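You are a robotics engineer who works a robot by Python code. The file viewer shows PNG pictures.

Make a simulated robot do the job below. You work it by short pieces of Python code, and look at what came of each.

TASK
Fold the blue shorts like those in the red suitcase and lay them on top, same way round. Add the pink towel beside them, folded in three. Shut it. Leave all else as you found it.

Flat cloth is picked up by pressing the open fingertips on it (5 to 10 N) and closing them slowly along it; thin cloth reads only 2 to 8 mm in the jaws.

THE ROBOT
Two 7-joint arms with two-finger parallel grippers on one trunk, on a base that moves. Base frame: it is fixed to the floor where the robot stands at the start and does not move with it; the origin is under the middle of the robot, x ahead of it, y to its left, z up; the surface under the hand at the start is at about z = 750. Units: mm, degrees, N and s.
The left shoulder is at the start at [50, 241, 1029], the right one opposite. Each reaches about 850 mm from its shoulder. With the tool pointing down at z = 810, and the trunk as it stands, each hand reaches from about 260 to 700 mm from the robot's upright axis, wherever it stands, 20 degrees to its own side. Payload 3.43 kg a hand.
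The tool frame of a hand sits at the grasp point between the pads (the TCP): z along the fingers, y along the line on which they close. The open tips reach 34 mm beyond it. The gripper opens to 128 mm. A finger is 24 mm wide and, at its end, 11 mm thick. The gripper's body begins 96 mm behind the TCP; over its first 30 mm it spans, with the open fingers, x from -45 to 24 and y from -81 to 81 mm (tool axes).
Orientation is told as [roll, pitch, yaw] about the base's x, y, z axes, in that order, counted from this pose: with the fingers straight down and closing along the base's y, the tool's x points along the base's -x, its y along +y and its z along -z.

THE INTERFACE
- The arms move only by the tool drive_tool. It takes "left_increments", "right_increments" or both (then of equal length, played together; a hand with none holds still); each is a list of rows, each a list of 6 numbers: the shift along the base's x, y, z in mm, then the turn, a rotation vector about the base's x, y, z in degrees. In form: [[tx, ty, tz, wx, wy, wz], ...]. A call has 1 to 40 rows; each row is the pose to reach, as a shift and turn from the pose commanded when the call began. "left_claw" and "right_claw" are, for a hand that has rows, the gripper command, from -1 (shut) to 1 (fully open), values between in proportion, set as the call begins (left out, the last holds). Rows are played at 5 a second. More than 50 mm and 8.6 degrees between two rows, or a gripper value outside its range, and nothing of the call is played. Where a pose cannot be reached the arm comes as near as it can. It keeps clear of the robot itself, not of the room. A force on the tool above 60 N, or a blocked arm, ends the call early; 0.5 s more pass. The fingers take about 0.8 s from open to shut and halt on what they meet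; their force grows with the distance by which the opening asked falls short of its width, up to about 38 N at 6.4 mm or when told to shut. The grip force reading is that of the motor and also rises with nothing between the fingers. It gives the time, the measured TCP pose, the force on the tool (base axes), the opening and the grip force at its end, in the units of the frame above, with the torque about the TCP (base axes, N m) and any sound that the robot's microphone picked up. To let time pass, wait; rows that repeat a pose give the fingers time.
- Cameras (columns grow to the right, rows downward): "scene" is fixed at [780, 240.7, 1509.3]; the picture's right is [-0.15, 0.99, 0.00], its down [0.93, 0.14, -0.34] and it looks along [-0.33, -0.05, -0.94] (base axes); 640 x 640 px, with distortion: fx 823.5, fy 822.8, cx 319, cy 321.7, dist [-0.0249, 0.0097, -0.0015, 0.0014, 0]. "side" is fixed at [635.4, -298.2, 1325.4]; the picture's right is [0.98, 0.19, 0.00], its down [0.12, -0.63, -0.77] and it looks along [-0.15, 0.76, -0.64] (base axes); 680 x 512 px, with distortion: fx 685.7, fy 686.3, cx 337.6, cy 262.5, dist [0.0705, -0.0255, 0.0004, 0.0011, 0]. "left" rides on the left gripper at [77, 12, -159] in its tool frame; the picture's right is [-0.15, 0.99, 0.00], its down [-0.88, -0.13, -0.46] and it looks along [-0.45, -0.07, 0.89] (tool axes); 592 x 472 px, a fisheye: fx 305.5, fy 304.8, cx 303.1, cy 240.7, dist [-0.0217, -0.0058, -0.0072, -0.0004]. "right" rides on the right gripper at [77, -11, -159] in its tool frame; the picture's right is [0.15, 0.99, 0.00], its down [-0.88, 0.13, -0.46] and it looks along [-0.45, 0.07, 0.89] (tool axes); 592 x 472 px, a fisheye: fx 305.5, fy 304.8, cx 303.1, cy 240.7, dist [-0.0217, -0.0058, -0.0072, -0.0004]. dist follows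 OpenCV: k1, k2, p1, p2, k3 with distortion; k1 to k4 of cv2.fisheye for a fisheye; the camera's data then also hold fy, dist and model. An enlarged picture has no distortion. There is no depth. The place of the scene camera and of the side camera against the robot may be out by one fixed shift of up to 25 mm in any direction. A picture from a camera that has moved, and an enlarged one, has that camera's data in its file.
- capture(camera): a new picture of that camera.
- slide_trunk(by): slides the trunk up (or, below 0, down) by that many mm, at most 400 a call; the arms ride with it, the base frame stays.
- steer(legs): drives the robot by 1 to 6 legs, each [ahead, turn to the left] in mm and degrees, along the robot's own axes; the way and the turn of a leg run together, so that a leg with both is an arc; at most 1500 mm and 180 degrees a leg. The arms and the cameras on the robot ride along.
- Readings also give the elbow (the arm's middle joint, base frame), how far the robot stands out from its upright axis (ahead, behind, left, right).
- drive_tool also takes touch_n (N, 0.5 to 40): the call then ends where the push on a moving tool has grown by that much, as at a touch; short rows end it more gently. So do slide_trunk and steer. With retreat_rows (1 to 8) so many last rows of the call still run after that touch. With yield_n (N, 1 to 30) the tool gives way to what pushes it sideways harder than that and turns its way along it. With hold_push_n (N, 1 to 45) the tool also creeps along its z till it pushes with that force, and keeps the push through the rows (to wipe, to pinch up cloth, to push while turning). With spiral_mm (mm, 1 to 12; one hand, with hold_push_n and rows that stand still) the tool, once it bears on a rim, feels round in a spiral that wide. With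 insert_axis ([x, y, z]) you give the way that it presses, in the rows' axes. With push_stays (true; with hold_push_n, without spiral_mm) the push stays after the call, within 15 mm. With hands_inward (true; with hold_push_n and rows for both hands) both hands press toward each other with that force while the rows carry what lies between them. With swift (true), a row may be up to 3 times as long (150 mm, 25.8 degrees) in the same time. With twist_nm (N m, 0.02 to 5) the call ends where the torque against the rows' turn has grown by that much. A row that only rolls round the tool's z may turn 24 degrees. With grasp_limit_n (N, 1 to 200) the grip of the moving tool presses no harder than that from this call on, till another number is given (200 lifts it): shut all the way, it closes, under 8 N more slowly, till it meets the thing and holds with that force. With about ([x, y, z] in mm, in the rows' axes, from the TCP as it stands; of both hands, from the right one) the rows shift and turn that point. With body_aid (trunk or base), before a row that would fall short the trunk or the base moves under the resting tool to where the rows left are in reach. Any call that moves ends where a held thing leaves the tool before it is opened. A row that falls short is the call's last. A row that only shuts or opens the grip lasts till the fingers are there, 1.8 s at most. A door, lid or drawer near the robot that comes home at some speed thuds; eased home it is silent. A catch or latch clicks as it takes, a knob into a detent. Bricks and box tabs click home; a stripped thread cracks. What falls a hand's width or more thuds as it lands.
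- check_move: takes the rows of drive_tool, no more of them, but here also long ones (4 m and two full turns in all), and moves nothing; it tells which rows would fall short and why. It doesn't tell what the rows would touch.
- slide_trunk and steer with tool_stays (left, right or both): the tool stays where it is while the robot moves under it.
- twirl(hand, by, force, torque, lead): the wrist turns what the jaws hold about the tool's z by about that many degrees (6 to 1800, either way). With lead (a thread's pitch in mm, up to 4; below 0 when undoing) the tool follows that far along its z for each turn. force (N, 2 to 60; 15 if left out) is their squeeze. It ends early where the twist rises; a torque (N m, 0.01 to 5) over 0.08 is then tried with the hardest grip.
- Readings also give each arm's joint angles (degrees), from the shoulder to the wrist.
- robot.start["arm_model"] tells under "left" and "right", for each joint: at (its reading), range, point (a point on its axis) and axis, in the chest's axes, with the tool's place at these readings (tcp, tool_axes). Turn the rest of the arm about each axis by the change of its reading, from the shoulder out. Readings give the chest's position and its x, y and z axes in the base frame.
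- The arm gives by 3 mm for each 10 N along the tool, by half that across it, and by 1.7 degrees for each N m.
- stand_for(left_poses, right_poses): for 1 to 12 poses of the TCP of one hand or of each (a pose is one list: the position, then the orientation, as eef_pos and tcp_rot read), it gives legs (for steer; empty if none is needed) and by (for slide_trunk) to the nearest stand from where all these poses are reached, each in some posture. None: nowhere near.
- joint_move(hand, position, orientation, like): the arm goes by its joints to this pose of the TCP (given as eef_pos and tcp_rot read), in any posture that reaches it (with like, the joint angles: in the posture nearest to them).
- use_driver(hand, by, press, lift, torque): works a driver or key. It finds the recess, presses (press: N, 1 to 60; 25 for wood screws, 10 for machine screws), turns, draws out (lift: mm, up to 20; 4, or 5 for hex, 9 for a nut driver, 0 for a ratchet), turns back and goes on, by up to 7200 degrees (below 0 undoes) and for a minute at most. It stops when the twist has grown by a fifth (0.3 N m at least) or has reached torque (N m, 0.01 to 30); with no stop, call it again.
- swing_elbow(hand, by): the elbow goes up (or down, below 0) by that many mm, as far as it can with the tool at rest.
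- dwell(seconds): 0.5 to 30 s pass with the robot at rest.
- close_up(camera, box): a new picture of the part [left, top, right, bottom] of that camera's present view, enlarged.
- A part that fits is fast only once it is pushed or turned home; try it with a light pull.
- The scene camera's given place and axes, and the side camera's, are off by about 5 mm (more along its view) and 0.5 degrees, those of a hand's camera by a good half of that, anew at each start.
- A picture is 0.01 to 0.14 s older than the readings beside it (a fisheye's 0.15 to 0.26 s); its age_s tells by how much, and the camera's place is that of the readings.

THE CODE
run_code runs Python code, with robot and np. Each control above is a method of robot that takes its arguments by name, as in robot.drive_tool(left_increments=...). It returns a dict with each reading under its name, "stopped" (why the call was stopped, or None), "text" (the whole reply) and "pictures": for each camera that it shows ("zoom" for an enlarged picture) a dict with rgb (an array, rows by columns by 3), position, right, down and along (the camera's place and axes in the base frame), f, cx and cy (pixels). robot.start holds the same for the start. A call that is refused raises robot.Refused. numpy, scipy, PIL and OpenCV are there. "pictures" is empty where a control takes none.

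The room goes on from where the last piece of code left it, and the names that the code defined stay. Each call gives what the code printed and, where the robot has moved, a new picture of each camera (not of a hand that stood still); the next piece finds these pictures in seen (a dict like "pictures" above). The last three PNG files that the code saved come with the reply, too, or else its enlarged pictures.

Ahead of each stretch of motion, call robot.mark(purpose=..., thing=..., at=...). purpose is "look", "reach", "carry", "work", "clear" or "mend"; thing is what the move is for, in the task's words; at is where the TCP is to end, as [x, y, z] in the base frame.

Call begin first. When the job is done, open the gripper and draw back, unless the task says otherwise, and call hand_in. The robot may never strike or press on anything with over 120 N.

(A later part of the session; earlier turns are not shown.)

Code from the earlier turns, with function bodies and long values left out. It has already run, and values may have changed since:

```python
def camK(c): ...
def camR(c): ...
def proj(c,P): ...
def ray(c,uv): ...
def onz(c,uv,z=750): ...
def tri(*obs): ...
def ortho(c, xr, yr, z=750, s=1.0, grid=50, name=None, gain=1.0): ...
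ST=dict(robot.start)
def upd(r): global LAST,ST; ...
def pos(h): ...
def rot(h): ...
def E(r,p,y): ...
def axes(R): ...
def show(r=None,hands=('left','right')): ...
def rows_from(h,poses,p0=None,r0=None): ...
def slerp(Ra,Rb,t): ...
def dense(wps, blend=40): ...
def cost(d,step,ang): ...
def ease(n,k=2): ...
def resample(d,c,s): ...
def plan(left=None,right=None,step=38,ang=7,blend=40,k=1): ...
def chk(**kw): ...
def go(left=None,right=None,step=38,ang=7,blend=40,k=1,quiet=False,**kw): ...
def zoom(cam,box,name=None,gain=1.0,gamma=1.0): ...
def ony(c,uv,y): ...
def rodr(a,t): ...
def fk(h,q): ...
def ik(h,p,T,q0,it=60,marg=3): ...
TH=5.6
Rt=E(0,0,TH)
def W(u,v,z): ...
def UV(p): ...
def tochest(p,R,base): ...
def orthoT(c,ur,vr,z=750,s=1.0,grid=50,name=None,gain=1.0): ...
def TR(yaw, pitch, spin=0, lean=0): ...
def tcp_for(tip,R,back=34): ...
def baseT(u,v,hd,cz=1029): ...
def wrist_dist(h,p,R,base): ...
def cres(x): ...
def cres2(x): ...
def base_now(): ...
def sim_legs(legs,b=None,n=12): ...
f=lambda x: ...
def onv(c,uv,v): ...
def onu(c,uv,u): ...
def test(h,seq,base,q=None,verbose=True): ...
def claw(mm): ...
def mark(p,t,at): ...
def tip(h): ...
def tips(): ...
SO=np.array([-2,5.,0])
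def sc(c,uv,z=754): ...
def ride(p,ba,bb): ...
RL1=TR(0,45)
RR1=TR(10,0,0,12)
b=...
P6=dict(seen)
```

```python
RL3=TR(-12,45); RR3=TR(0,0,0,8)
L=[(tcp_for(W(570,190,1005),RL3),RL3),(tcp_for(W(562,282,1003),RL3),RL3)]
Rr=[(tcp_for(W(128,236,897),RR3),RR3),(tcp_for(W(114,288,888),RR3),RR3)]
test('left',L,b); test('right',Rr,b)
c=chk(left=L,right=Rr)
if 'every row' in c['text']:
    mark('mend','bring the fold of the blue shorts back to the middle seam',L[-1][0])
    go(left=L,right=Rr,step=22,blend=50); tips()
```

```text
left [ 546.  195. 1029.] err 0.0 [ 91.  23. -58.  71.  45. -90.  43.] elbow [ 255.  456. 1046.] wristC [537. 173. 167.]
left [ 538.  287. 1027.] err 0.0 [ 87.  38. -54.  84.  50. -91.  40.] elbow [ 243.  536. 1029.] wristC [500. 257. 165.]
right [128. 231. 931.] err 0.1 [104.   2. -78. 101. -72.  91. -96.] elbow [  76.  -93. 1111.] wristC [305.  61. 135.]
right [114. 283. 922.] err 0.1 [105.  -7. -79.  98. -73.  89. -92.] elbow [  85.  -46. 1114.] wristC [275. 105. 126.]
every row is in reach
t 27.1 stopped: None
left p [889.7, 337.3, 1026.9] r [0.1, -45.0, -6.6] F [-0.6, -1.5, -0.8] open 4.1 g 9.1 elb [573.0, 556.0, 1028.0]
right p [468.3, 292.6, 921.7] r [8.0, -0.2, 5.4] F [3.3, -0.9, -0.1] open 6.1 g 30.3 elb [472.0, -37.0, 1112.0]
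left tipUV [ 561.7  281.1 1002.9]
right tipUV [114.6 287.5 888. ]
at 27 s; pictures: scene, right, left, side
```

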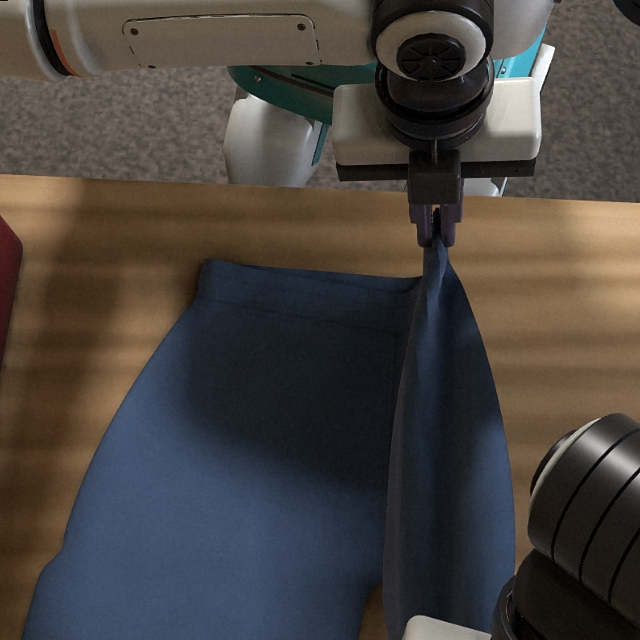

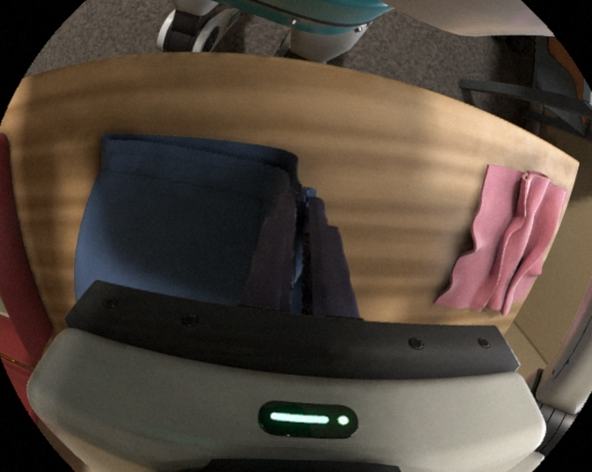

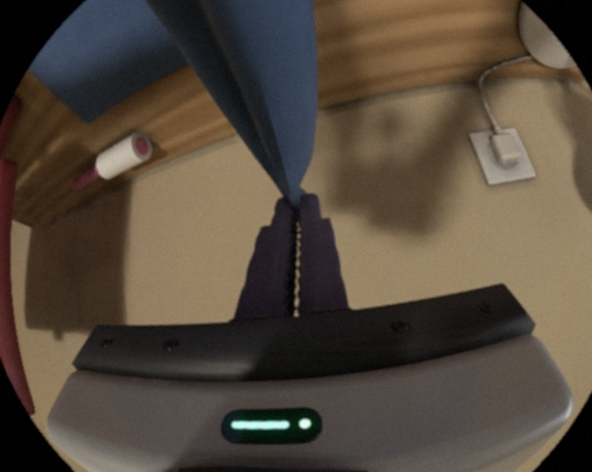

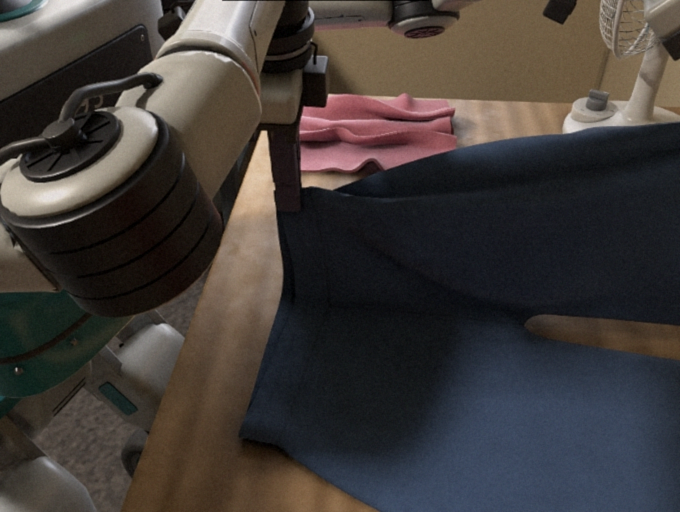

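```python
Ra=TR(-16,45); Rb=TR(-21,46); RL2=TR(-24,47,10)
L=[(tcp_for(W(558,230,966),Ra),Ra),(tcp_for(W(554,120,860),Rb),Rb),(tcp_for(W(551,15,772),RL2),RL2)]
Qa=TR(0,0,0,14); Qb=TR(0,0,0,27); RR2=TR(0,0,0,38)
Rr=[(tcp_for(W(112,255,862),Qa),Qa),(tcp_for(W(110,195,812),Qb),Qb),(tcp_for(W(109,138,771),RR2),RR2)]
test('left',L,b); test('right',Rr,b)
c=chk(left=L,right=Rr)
if 'every row' in c['text']:
    mark('work','lay the left half of the blue shorts on the right half',L[-1][0])
    go(left=L,right=Rr,step=20,blend=50,k=2); tips()
```

```text
left [535. 237. 990.] err 0.1 [ 84.  33. -56.  84.  48. -87.  41.] elbow [ 248.  513. 1011.] wristC [511. 220. 128.]
left [531. 129. 884.] err 0.0 [ 76.  22. -63.  77.  38. -75.  47.] elbow [248. 451. 965.] wristC [540. 131.  18.]
left [528.  25. 795.] err 0.1 [ 73.   5. -71.  55.  32. -60.  40.] elbow [229. 360. 944.] wristC [568.  41. -73.]
right [112. 247. 895.] err 0.1 [ 99.   4. -80. 109. -77.  84. -93.] elbow [  78. -106. 1081.] wristC [293.  47.  95.]
right [110. 180. 842.] err 0.1 [  85.   26.  -81.  122.  -83.   72. -104.] elbow [  21. -211. 1009.] wristC [329. -64.  23.]
right [109. 117. 798.] err 0.1 [  72.   45.  -80.  124.  -80.   63. -126.] elbow [ -66. -272.  962.] wristC [ 360. -160.  -45.]
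every row is in reach
t 33.4 stopped: None
left p [904.5, 77.3, 797.0] r [10.4, -46.2, -32.4] F [-2.3, -1.8, 3.7] open 4.3 g 10.4 elb [575.0, 382.0, 944.0]
right p [479.0, 127.4, 797.8] r [37.9, 0.0, 5.9] F [3.3, -0.3, 1.1] open 5.5 g 27.8 elb [343.0, -275.0, 959.0]
left tipUV [550.3  15.9 773.9]
right tipUV [108.9 138.2 771. ]
at 33 s; pictures: scene, right, left, side
```

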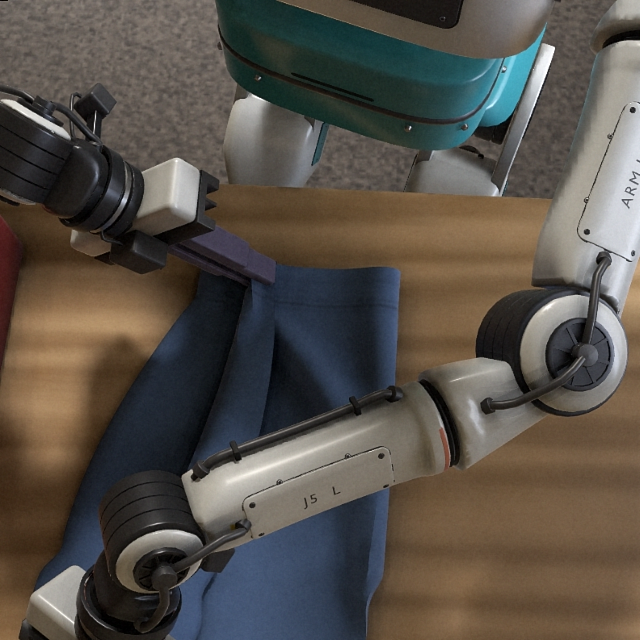

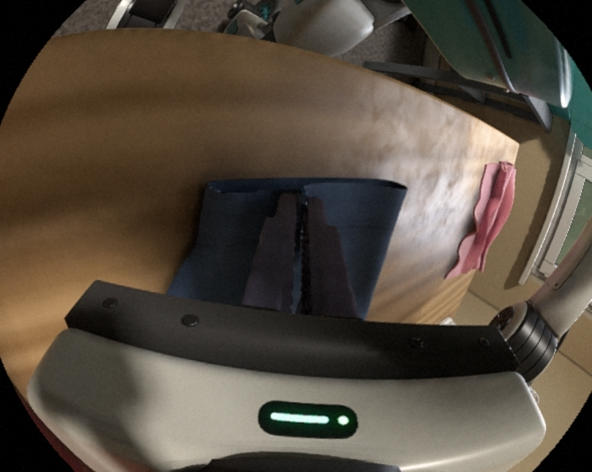

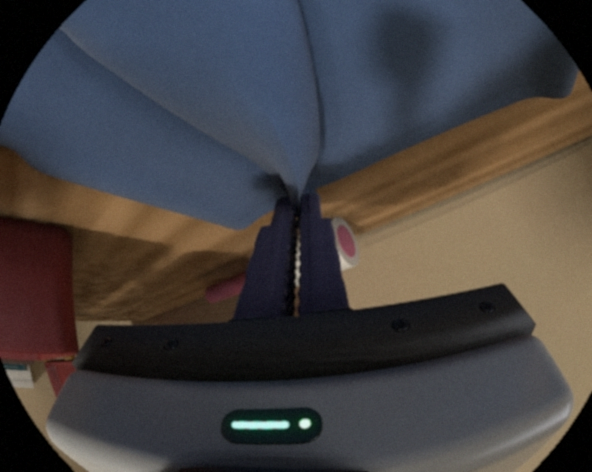

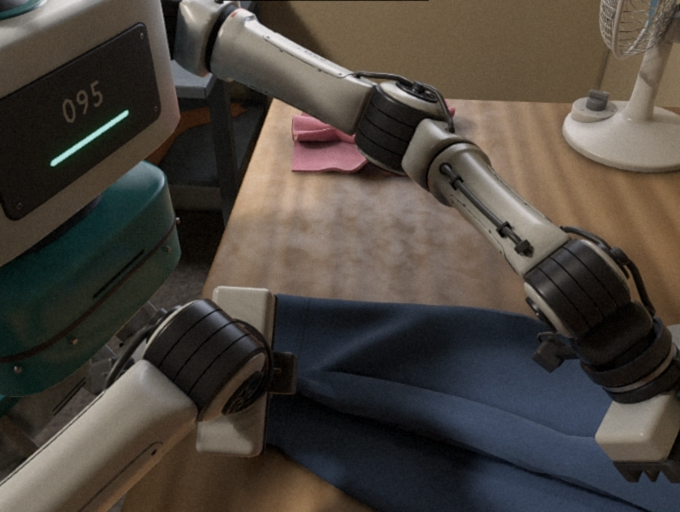

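```python
P7=dict(seen)
zr=zoom('right',[190,130,420,300],'a.png',2.2,0.7)
zl=zoom('left',[440,0,592,150],'b.png',1.6,0.8)
zs=zoom('side',[270,280,680,512],'c.png',2.0,0.75)
print('scene',sc(P7['scene'],[[399,268],[387,560],[366,630]]))
print('right',UV(onz(P7['right'],[[207,183],[408,187]],756)))
print('left',UV(onz(P7['left'],[[238,229],[570,97],[530,97]],754)))
```

```text
scene [[ 86.7 266.9 754. ]
 [368.5 263.1 754. ]
 [428.  246.7 754. ]]
right [[ 86.9  74.9 756. ]
 [102.9 293.2 756. ]]
left [[561.  -57.2 754. ]
 [606.1 244.9 754. ]
 [579.5 196.4 754. ]]
at 33 s; pictures: a.png, b.png, c.png
```

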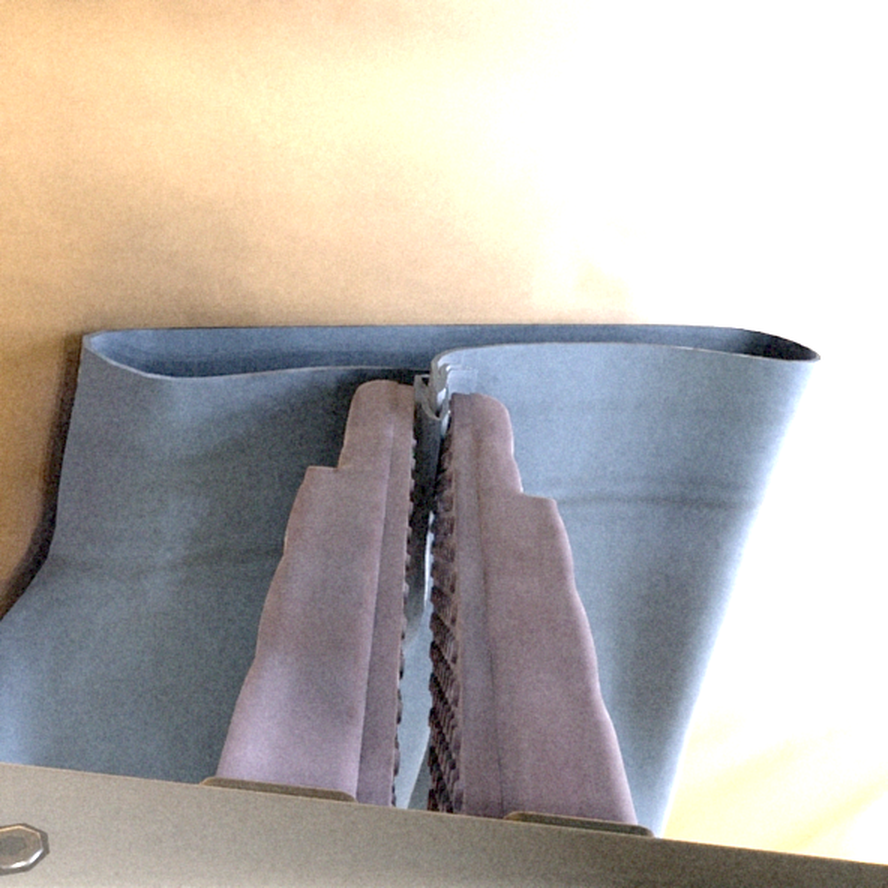

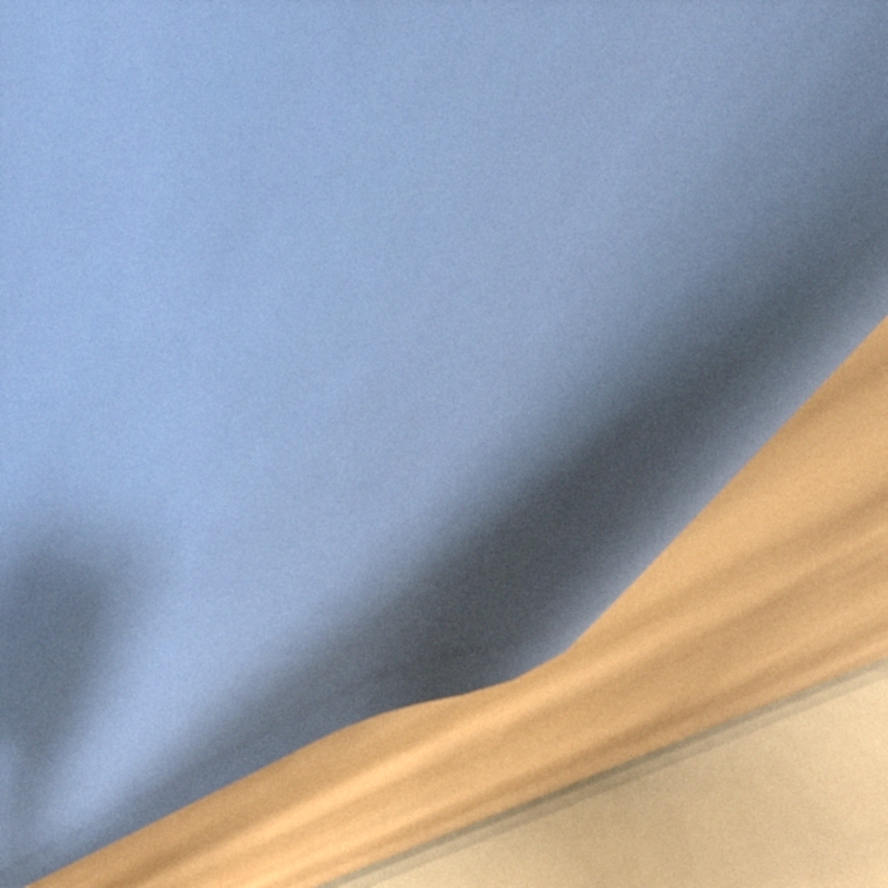

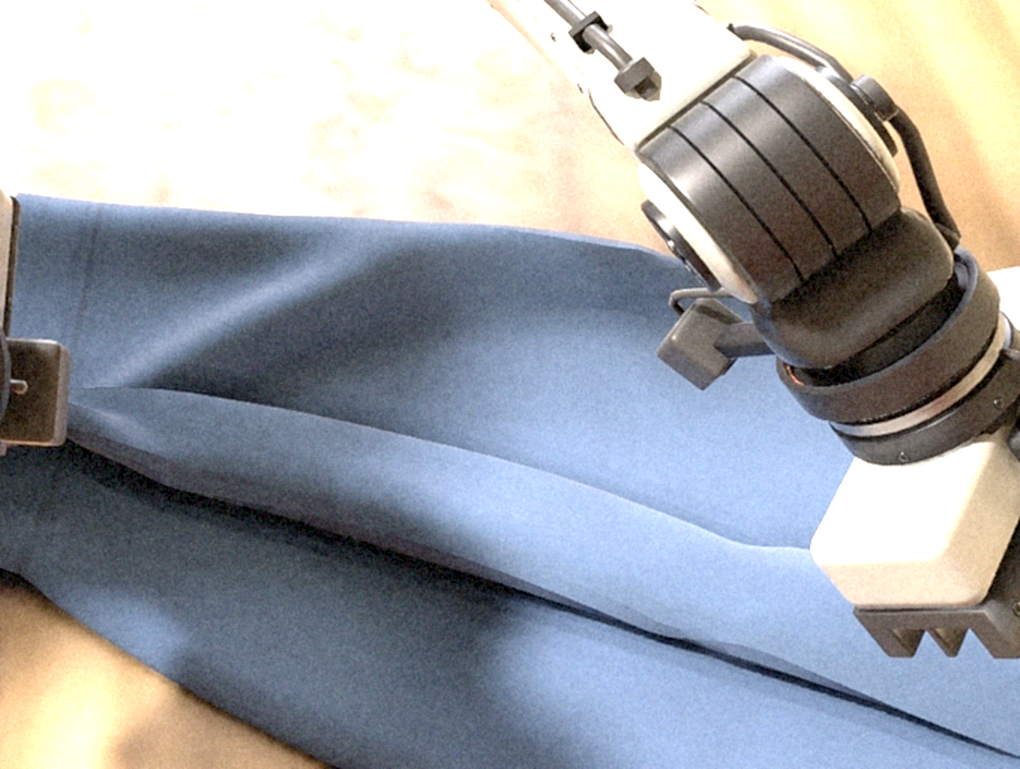

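```python
mark('clear','blue shorts, first fold',pos('left')+[0,0,12])
def rowsT(lst): return [[*map(float,Rt.apply(x[:3])),0,0,0] for x in lst]
r=upd(robot.drive_tool(left_increments=rowsT([[0,0,1],[0,0,3],[0,-2,6],[0,-4,9],[0,-6,11]]),right_increments=rowsT([[0,0,1],[0,0,3],[0,-2,7],[0,-4,11],[0,-6,13]]),left_claw=claw(50),right_claw=claw(50))); show(); tips()
```

```text
t 34.9 stopped: None
left p [906.4, 71.1, 806.6] r [10.4, -46.1, -32.8] F [0.1, -2.6, 0.3] open 49.6 g 0.0 elb [575.0, 375.0, 950.0]
right p [479.5, 121.9, 811.1] r [37.8, 0.0, 5.8] F [1.0, -1.0, 1.0] open 49.9 g 0.0 elb [341.0, -279.0, 965.0]
left tipUV [551.5   9.4 783.4]
right tipUV [108.9 132.6 784.2]
at 35 s; pictures: scene, right, left, side
```

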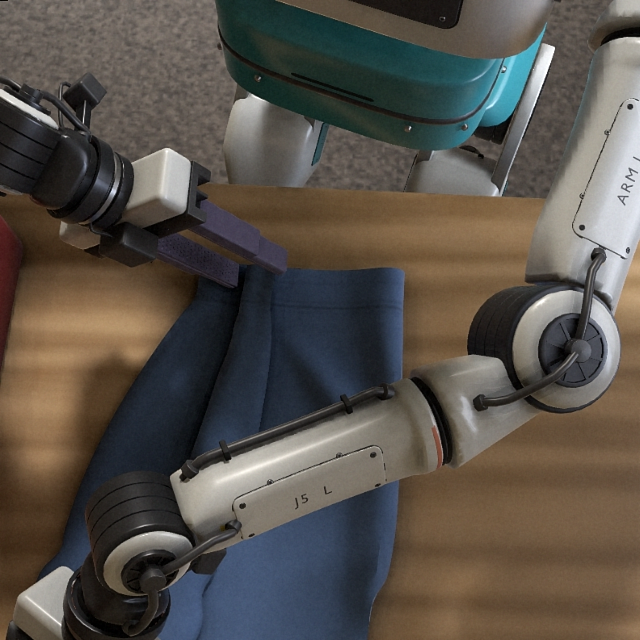

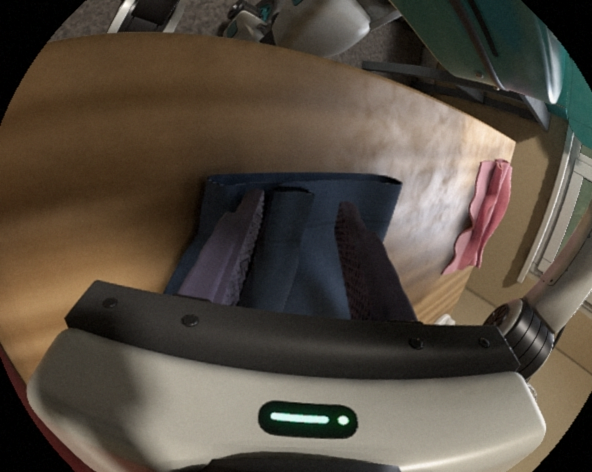

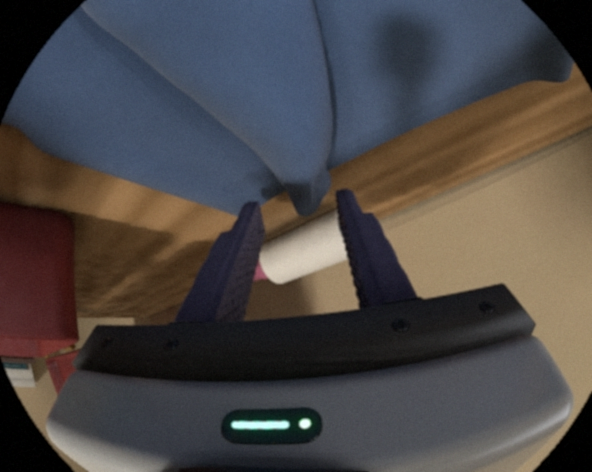

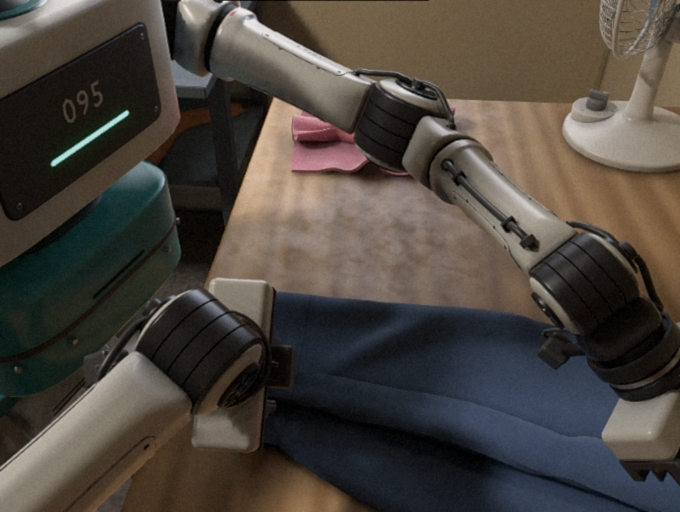

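```python
P8=dict(seen)
zr=zoom('right',[200,140,380,320],'a.png',2.4,0.7)
zl=zoom('left',[220,110,380,270],'b.png',1.8,0.8)
zs=zoom('scene',[100,240,420,560],'c.png',2.0,0.75)
```

```text
at 35 s; pictures: a.png, b.png, c.png
```

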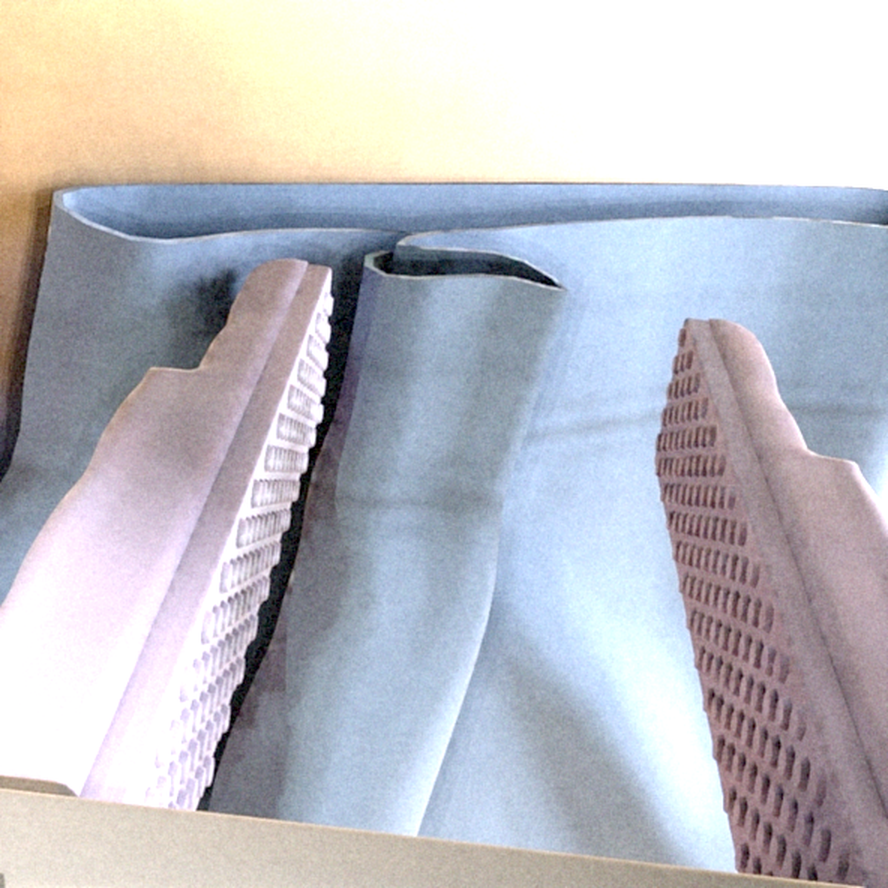

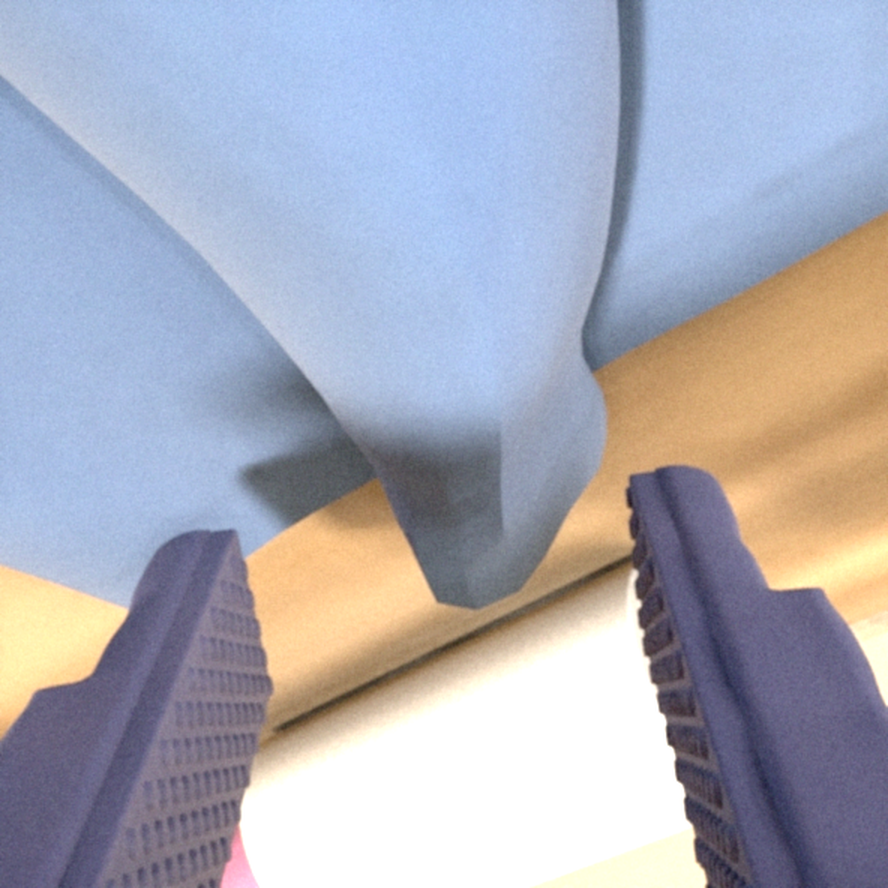

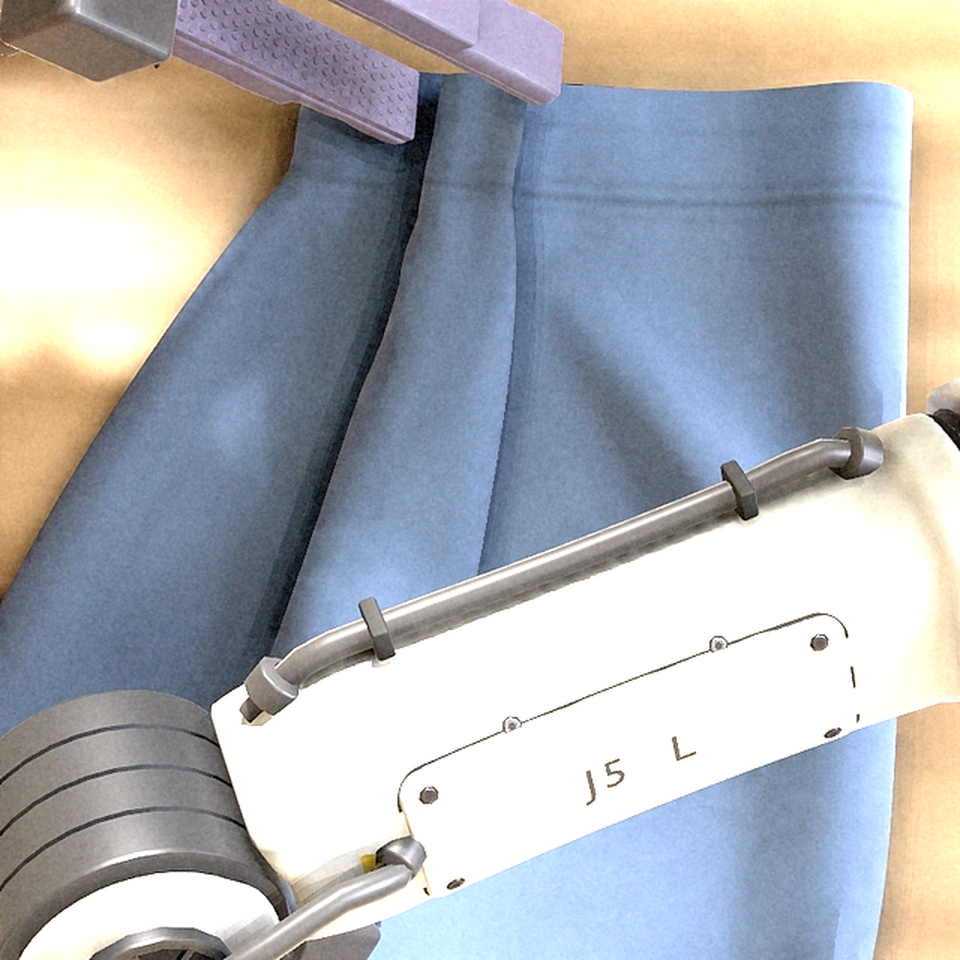

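```python
def shifted(c,d):
    c=dict(c); c['position']=c['position']+Rt.apply(d); return c
orthoT(shifted(P8['scene'],SO),(50,450),(-100,320),z=765,s=2,name='a.png',gain=1.6,grid=20)
orthoT(P8['left'],(380,640),(-120,300),z=762,s=2.2,name='b.png',gain=1.5,grid=20)
orthoT(shifted(P8['side'],[3,-13,0]),(50,560),(-60,320),z=765,s=1.8,name='c.png',gain=2,grid=20)
# height of lip corner at waist from right + scene
print(UV(tri((zr,[566/1.5,288/1.5]),(shifted(zs,SO),[526/1.5,78/1.5]))[0]), UV(tri((zr,[502/1.5,503/1.5]),(shifted(zs,SO),[513/1.5,186/1.5]))[0]))
```

```text
[100.2 146.1 777.5] [138.  143.8 774.9]
at 35 s; pictures: a.png, b.png, c.png
```

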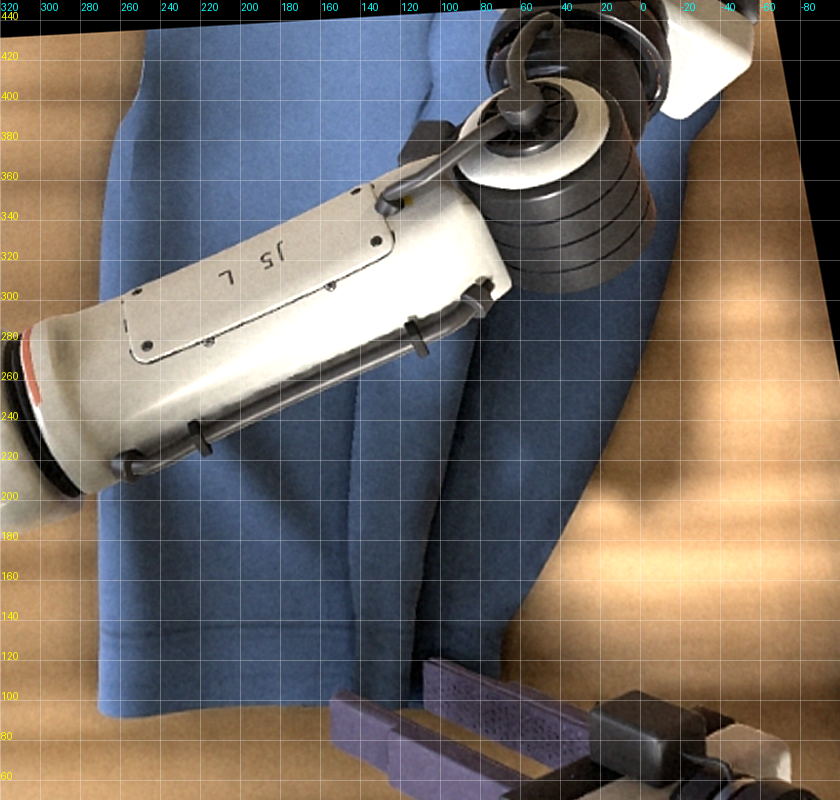

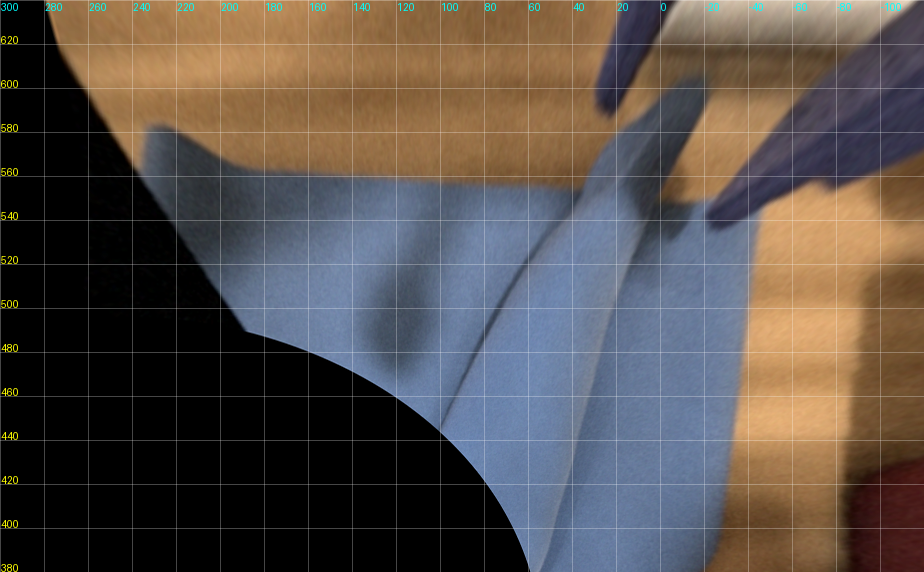

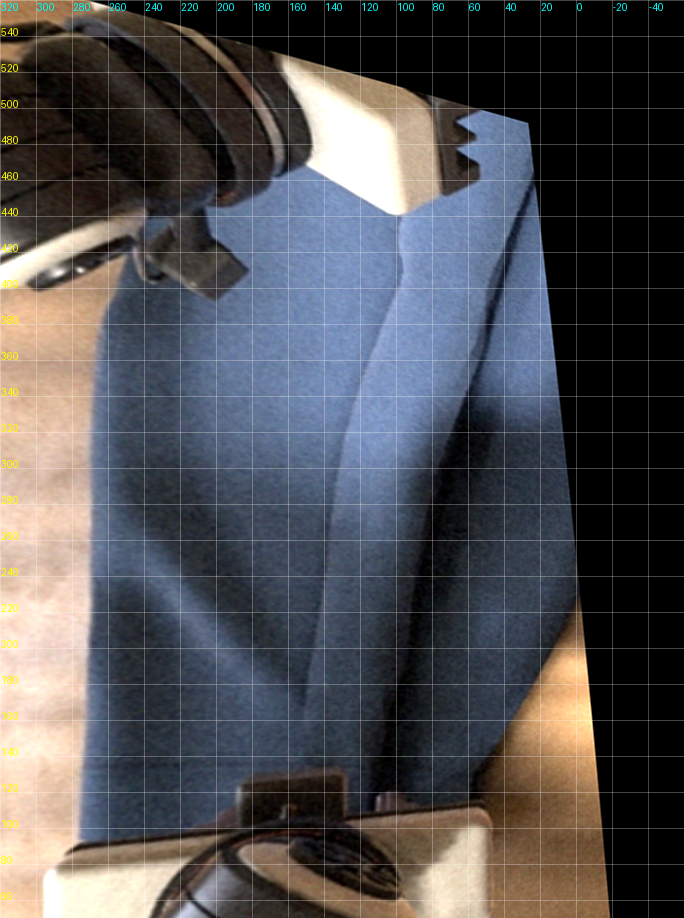

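```python
RLs=TR(-35,33); RRs=TR(0,0,0,0)
L=[(pos('left')+[-8,3,32],None),(tcp_for(W(462,128,800),RLs),RLs)]
Rr=[(pos('right')+[0,-5,30],None),(tcp_for(W(190,172,800),RRs),RRs)]
test('left',L[1:]+[(tcp_for(W(462,128,766),RLs),RLs),(tcp_for(W(462,-35,766),RLs),RLs)],b); test('right',Rr[1:]+[(tcp_for(W(190,172,760),RRs),RRs),(tcp_for(W(190,35,760),RRs),RRs)],b)
c=chk(left=L+[(tcp_for(W(462,128,766),RLs),RLs),(tcp_for(W(462,-35,766),RLs),RLs)],right=Rr+[(tcp_for(W(190,172,760),RRs),RRs),(tcp_for(W(190,35,760),RRs),RRs)])
if 'every row' in c['text']:
    mark('mend','roll out the curled side edge of the blue shorts',L[-1][0])
    go(left=L,right=Rr,step=32,blend=25); tips()
```

```text
left [447. 139. 829.] err 0.0 [ 70.  27. -62.  89.  51. -81.  37.] elbow [241. 483. 943.] wristC [503. 143.  -3.]
left [447. 139. 795.] err 0.0 [ 67.  27. -64.  88.  49. -77.  37.] elbow [236. 486. 927.] wristC [503. 143. -37.]
left [447. -24. 795.] err 0.2 [ 75.  -3. -67.  52.  45. -71.  36.] elbow [217. 321. 957.] wristC [555. -11. -37.]
right [190. 172. 834.] err 0.2 [  95.    4.  -88.   95.  -85.   92. -107.] elbow [  81. -108. 1056.] wristC [372.  56.  41.]
right [190. 172. 794.] err 0.0 [  91.    4.  -91.   96.  -89.   89. -107.] elbow [  82. -109. 1036.] wristC [372.  56.   1.]
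right [190.  35. 794.] err 0.1 [  91.   27.  -91.  105.  -89.   89. -121.] elbow [  20. -213. 1036.] wristC [417. -74.   1.]
every row is in reach
t 37.2 stopped: None
left p [813.0, 181.9, 828.5] r [0.4, -33.0, -29.7] F [0.6, -2.9, 1.2] open 49.6 g 0.0 elb [576.0, 505.0, 945.0]
right p [554.2, 189.5, 833.9] r [0.3, 0.0, 5.4] F [0.4, -0.3, 0.7] open 49.9 g 0.1 elb [472.0, -101.0, 1062.0]
left tipUV [461.9 128.5 800. ]
right tipUV [189.9 172.  799.9]
at 37 s; pictures: scene, right, left, side
```

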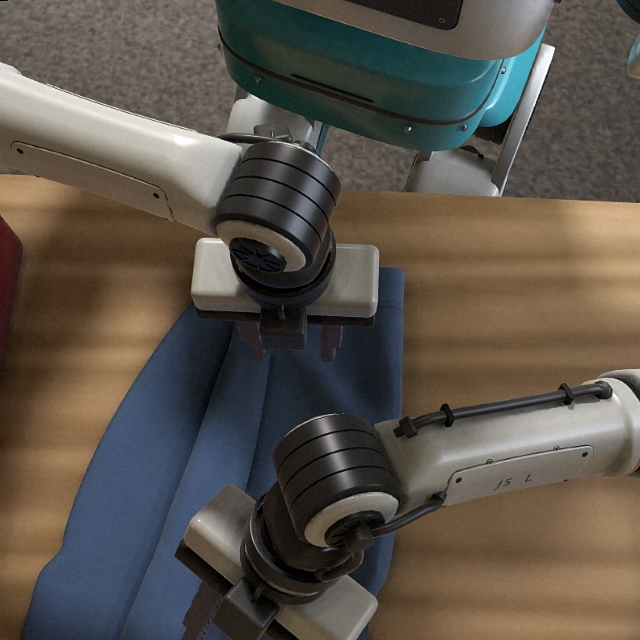

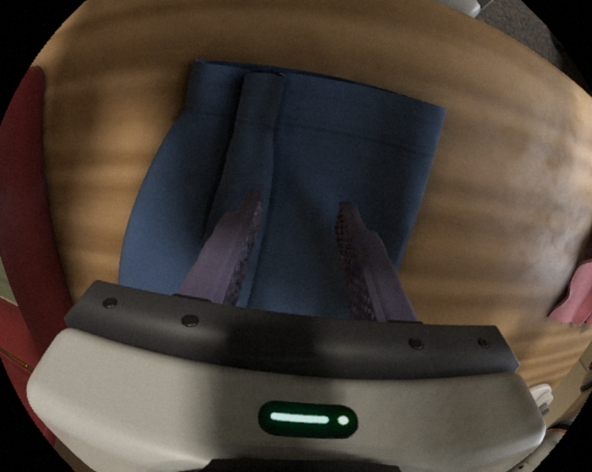

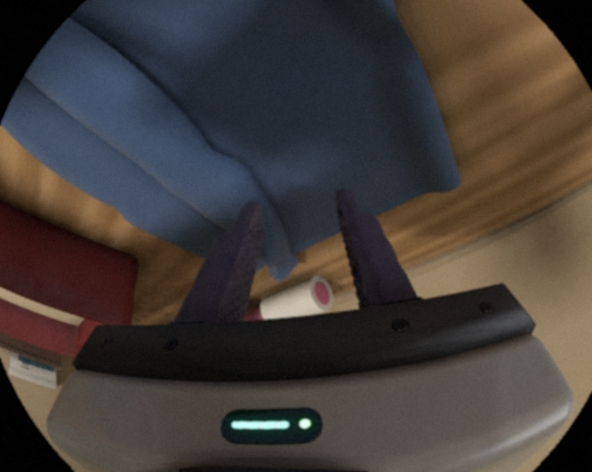

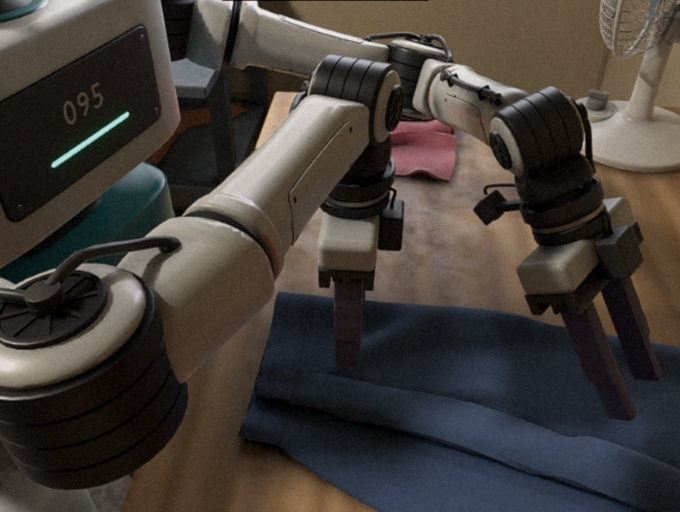

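```python
L=[(tcp_for(W(462,130,766),RLs),RLs),(tcp_for(W(460,40,766),RLs),RLs)]
Rr=[(tcp_for(W(190,174,760),RRs),RRs),(tcp_for(W(190,95,760),RRs),RRs)]
go(left=L,right=Rr,step=11,blend=6,left_claw=-1,right_claw=-1); tips()
```

```text
t 40.2 stopped: None
left p [819.8, 93.5, 794.4] r [-0.3, -32.9, -28.9] F [-0.4, 0.4, 0.5] open 0.0 g 20.9 elb [578.0, 422.0, 935.0]
right p [561.8, 112.6, 793.9] r [0.2, 0.0, 5.9] F [2.0, 0.3, 0.6] open 0.0 g 29.9 elb [449.0, -167.0, 1040.0]
left tipUV [460.   39.7 765.9]
right tipUV [189.9  94.6 759.9]
at 40 s; pictures: scene, right, left, side
```

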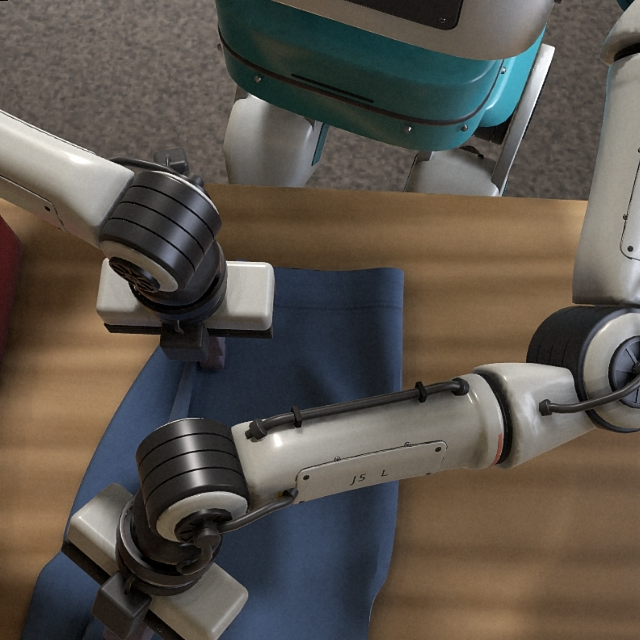

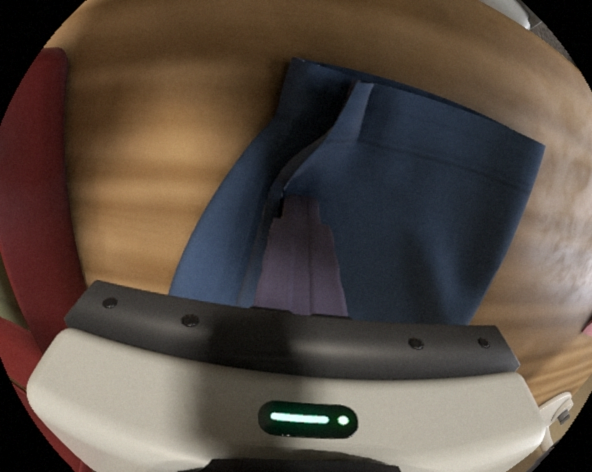

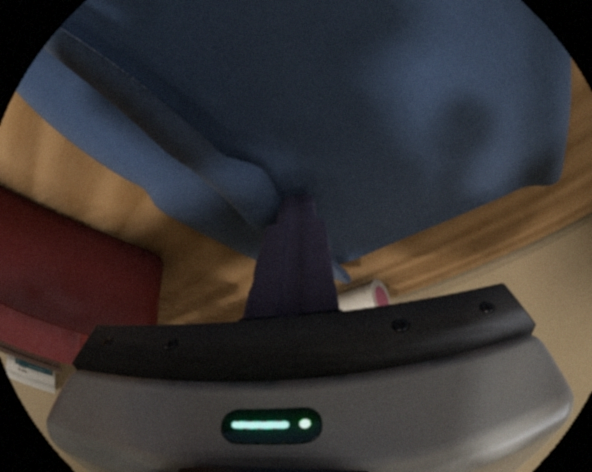

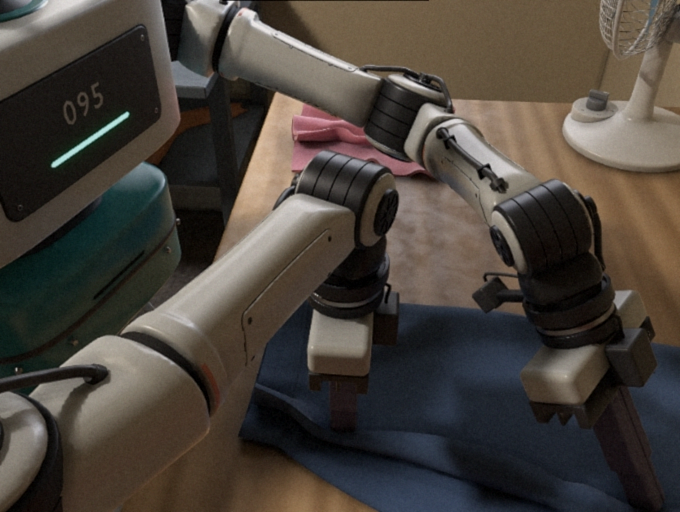

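```python
RLs2=TR(-35,36)
L=[(tcp_for(W(466,-36,766),RLs2),RLs2),(tcp_for(W(462,-34,805),RLs2),RLs2)]
Rr=[(tcp_for(W(184,34,760),RRs),RRs),(tcp_for(W(182,26,800),RRs),RRs)]
go(left=L,right=Rr,step=12,blend=8); tips()
```

```text
t 42.9 stopped: None
left p [827.8, 21.2, 832.7] r [0.3, -36.0, -29.7] F [0.4, -1.9, 0.8] open 0.0 g 20.8 elb [573.0, 352.0, 967.0]
right p [560.1, 43.8, 834.0] r [-0.2, -0.1, 5.4] F [1.2, 0.6, -1.1] open 0.0 g 29.6 elb [414.0, -218.0, 1063.0]
left tipUV [462.2 -33.8 805.2]
right tipUV [181.6  26.1 800. ]
at 43 s; pictures: scene, right, left, side
```

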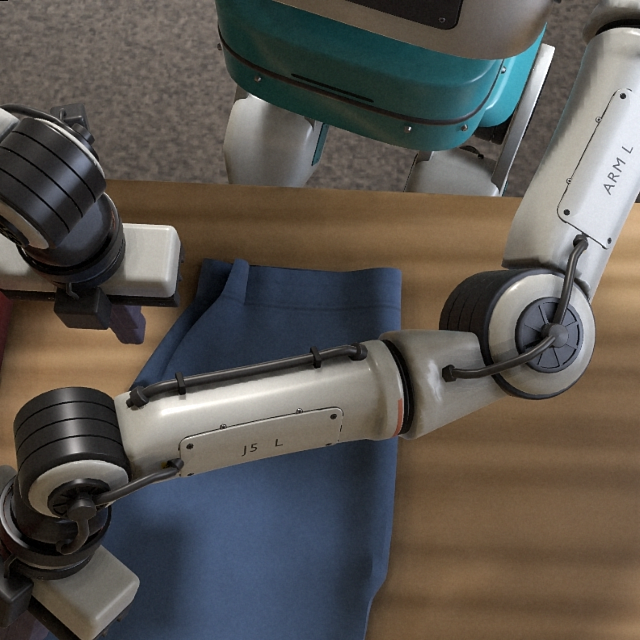

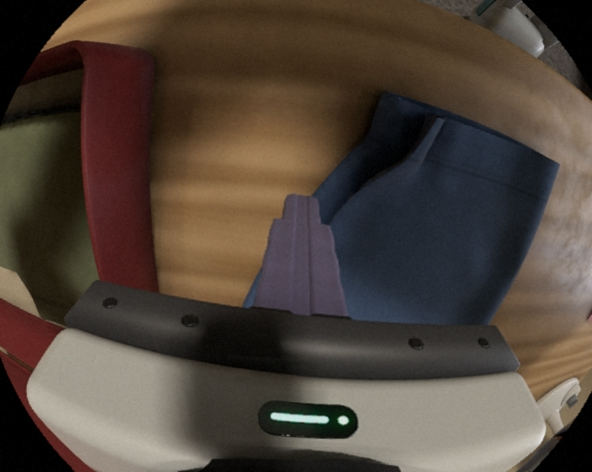

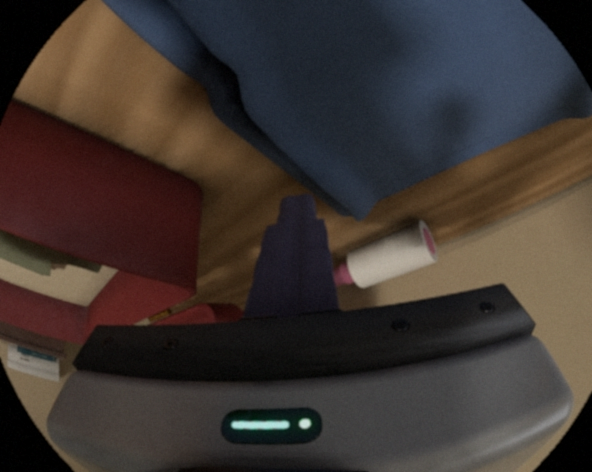

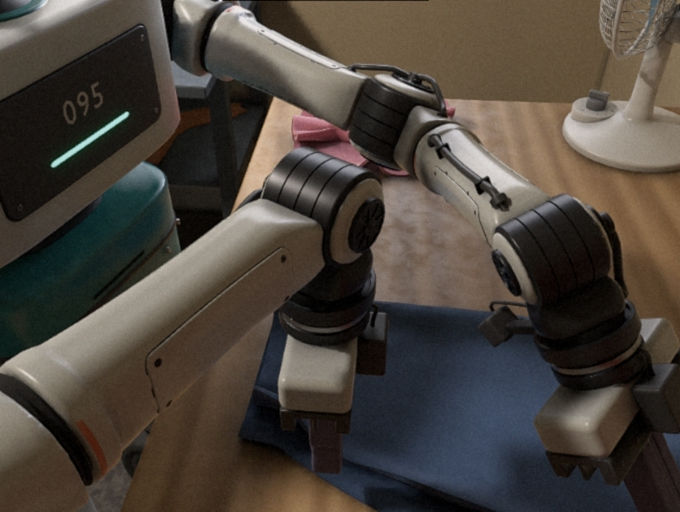

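```python
P9=dict(seen)
zr=zoom('right',[320,60,500,240],'a.png',2.4,0.7)
zl=zoom('left',[130,0,430,260],'b.png',2.2,0.75)
orthoT(P9['left'],(350,640),(-120,300),z=758,s=2.2,name='c.png',gain=2,grid=20)
print(UV(tri((P9['right'],[440,118]),(shifted(P9['scene'],SO),[243,259]))[0]))
```

```text
[ 98.3 114.4 782.9]
at 43 s; pictures: a.png, b.png, c.png
```

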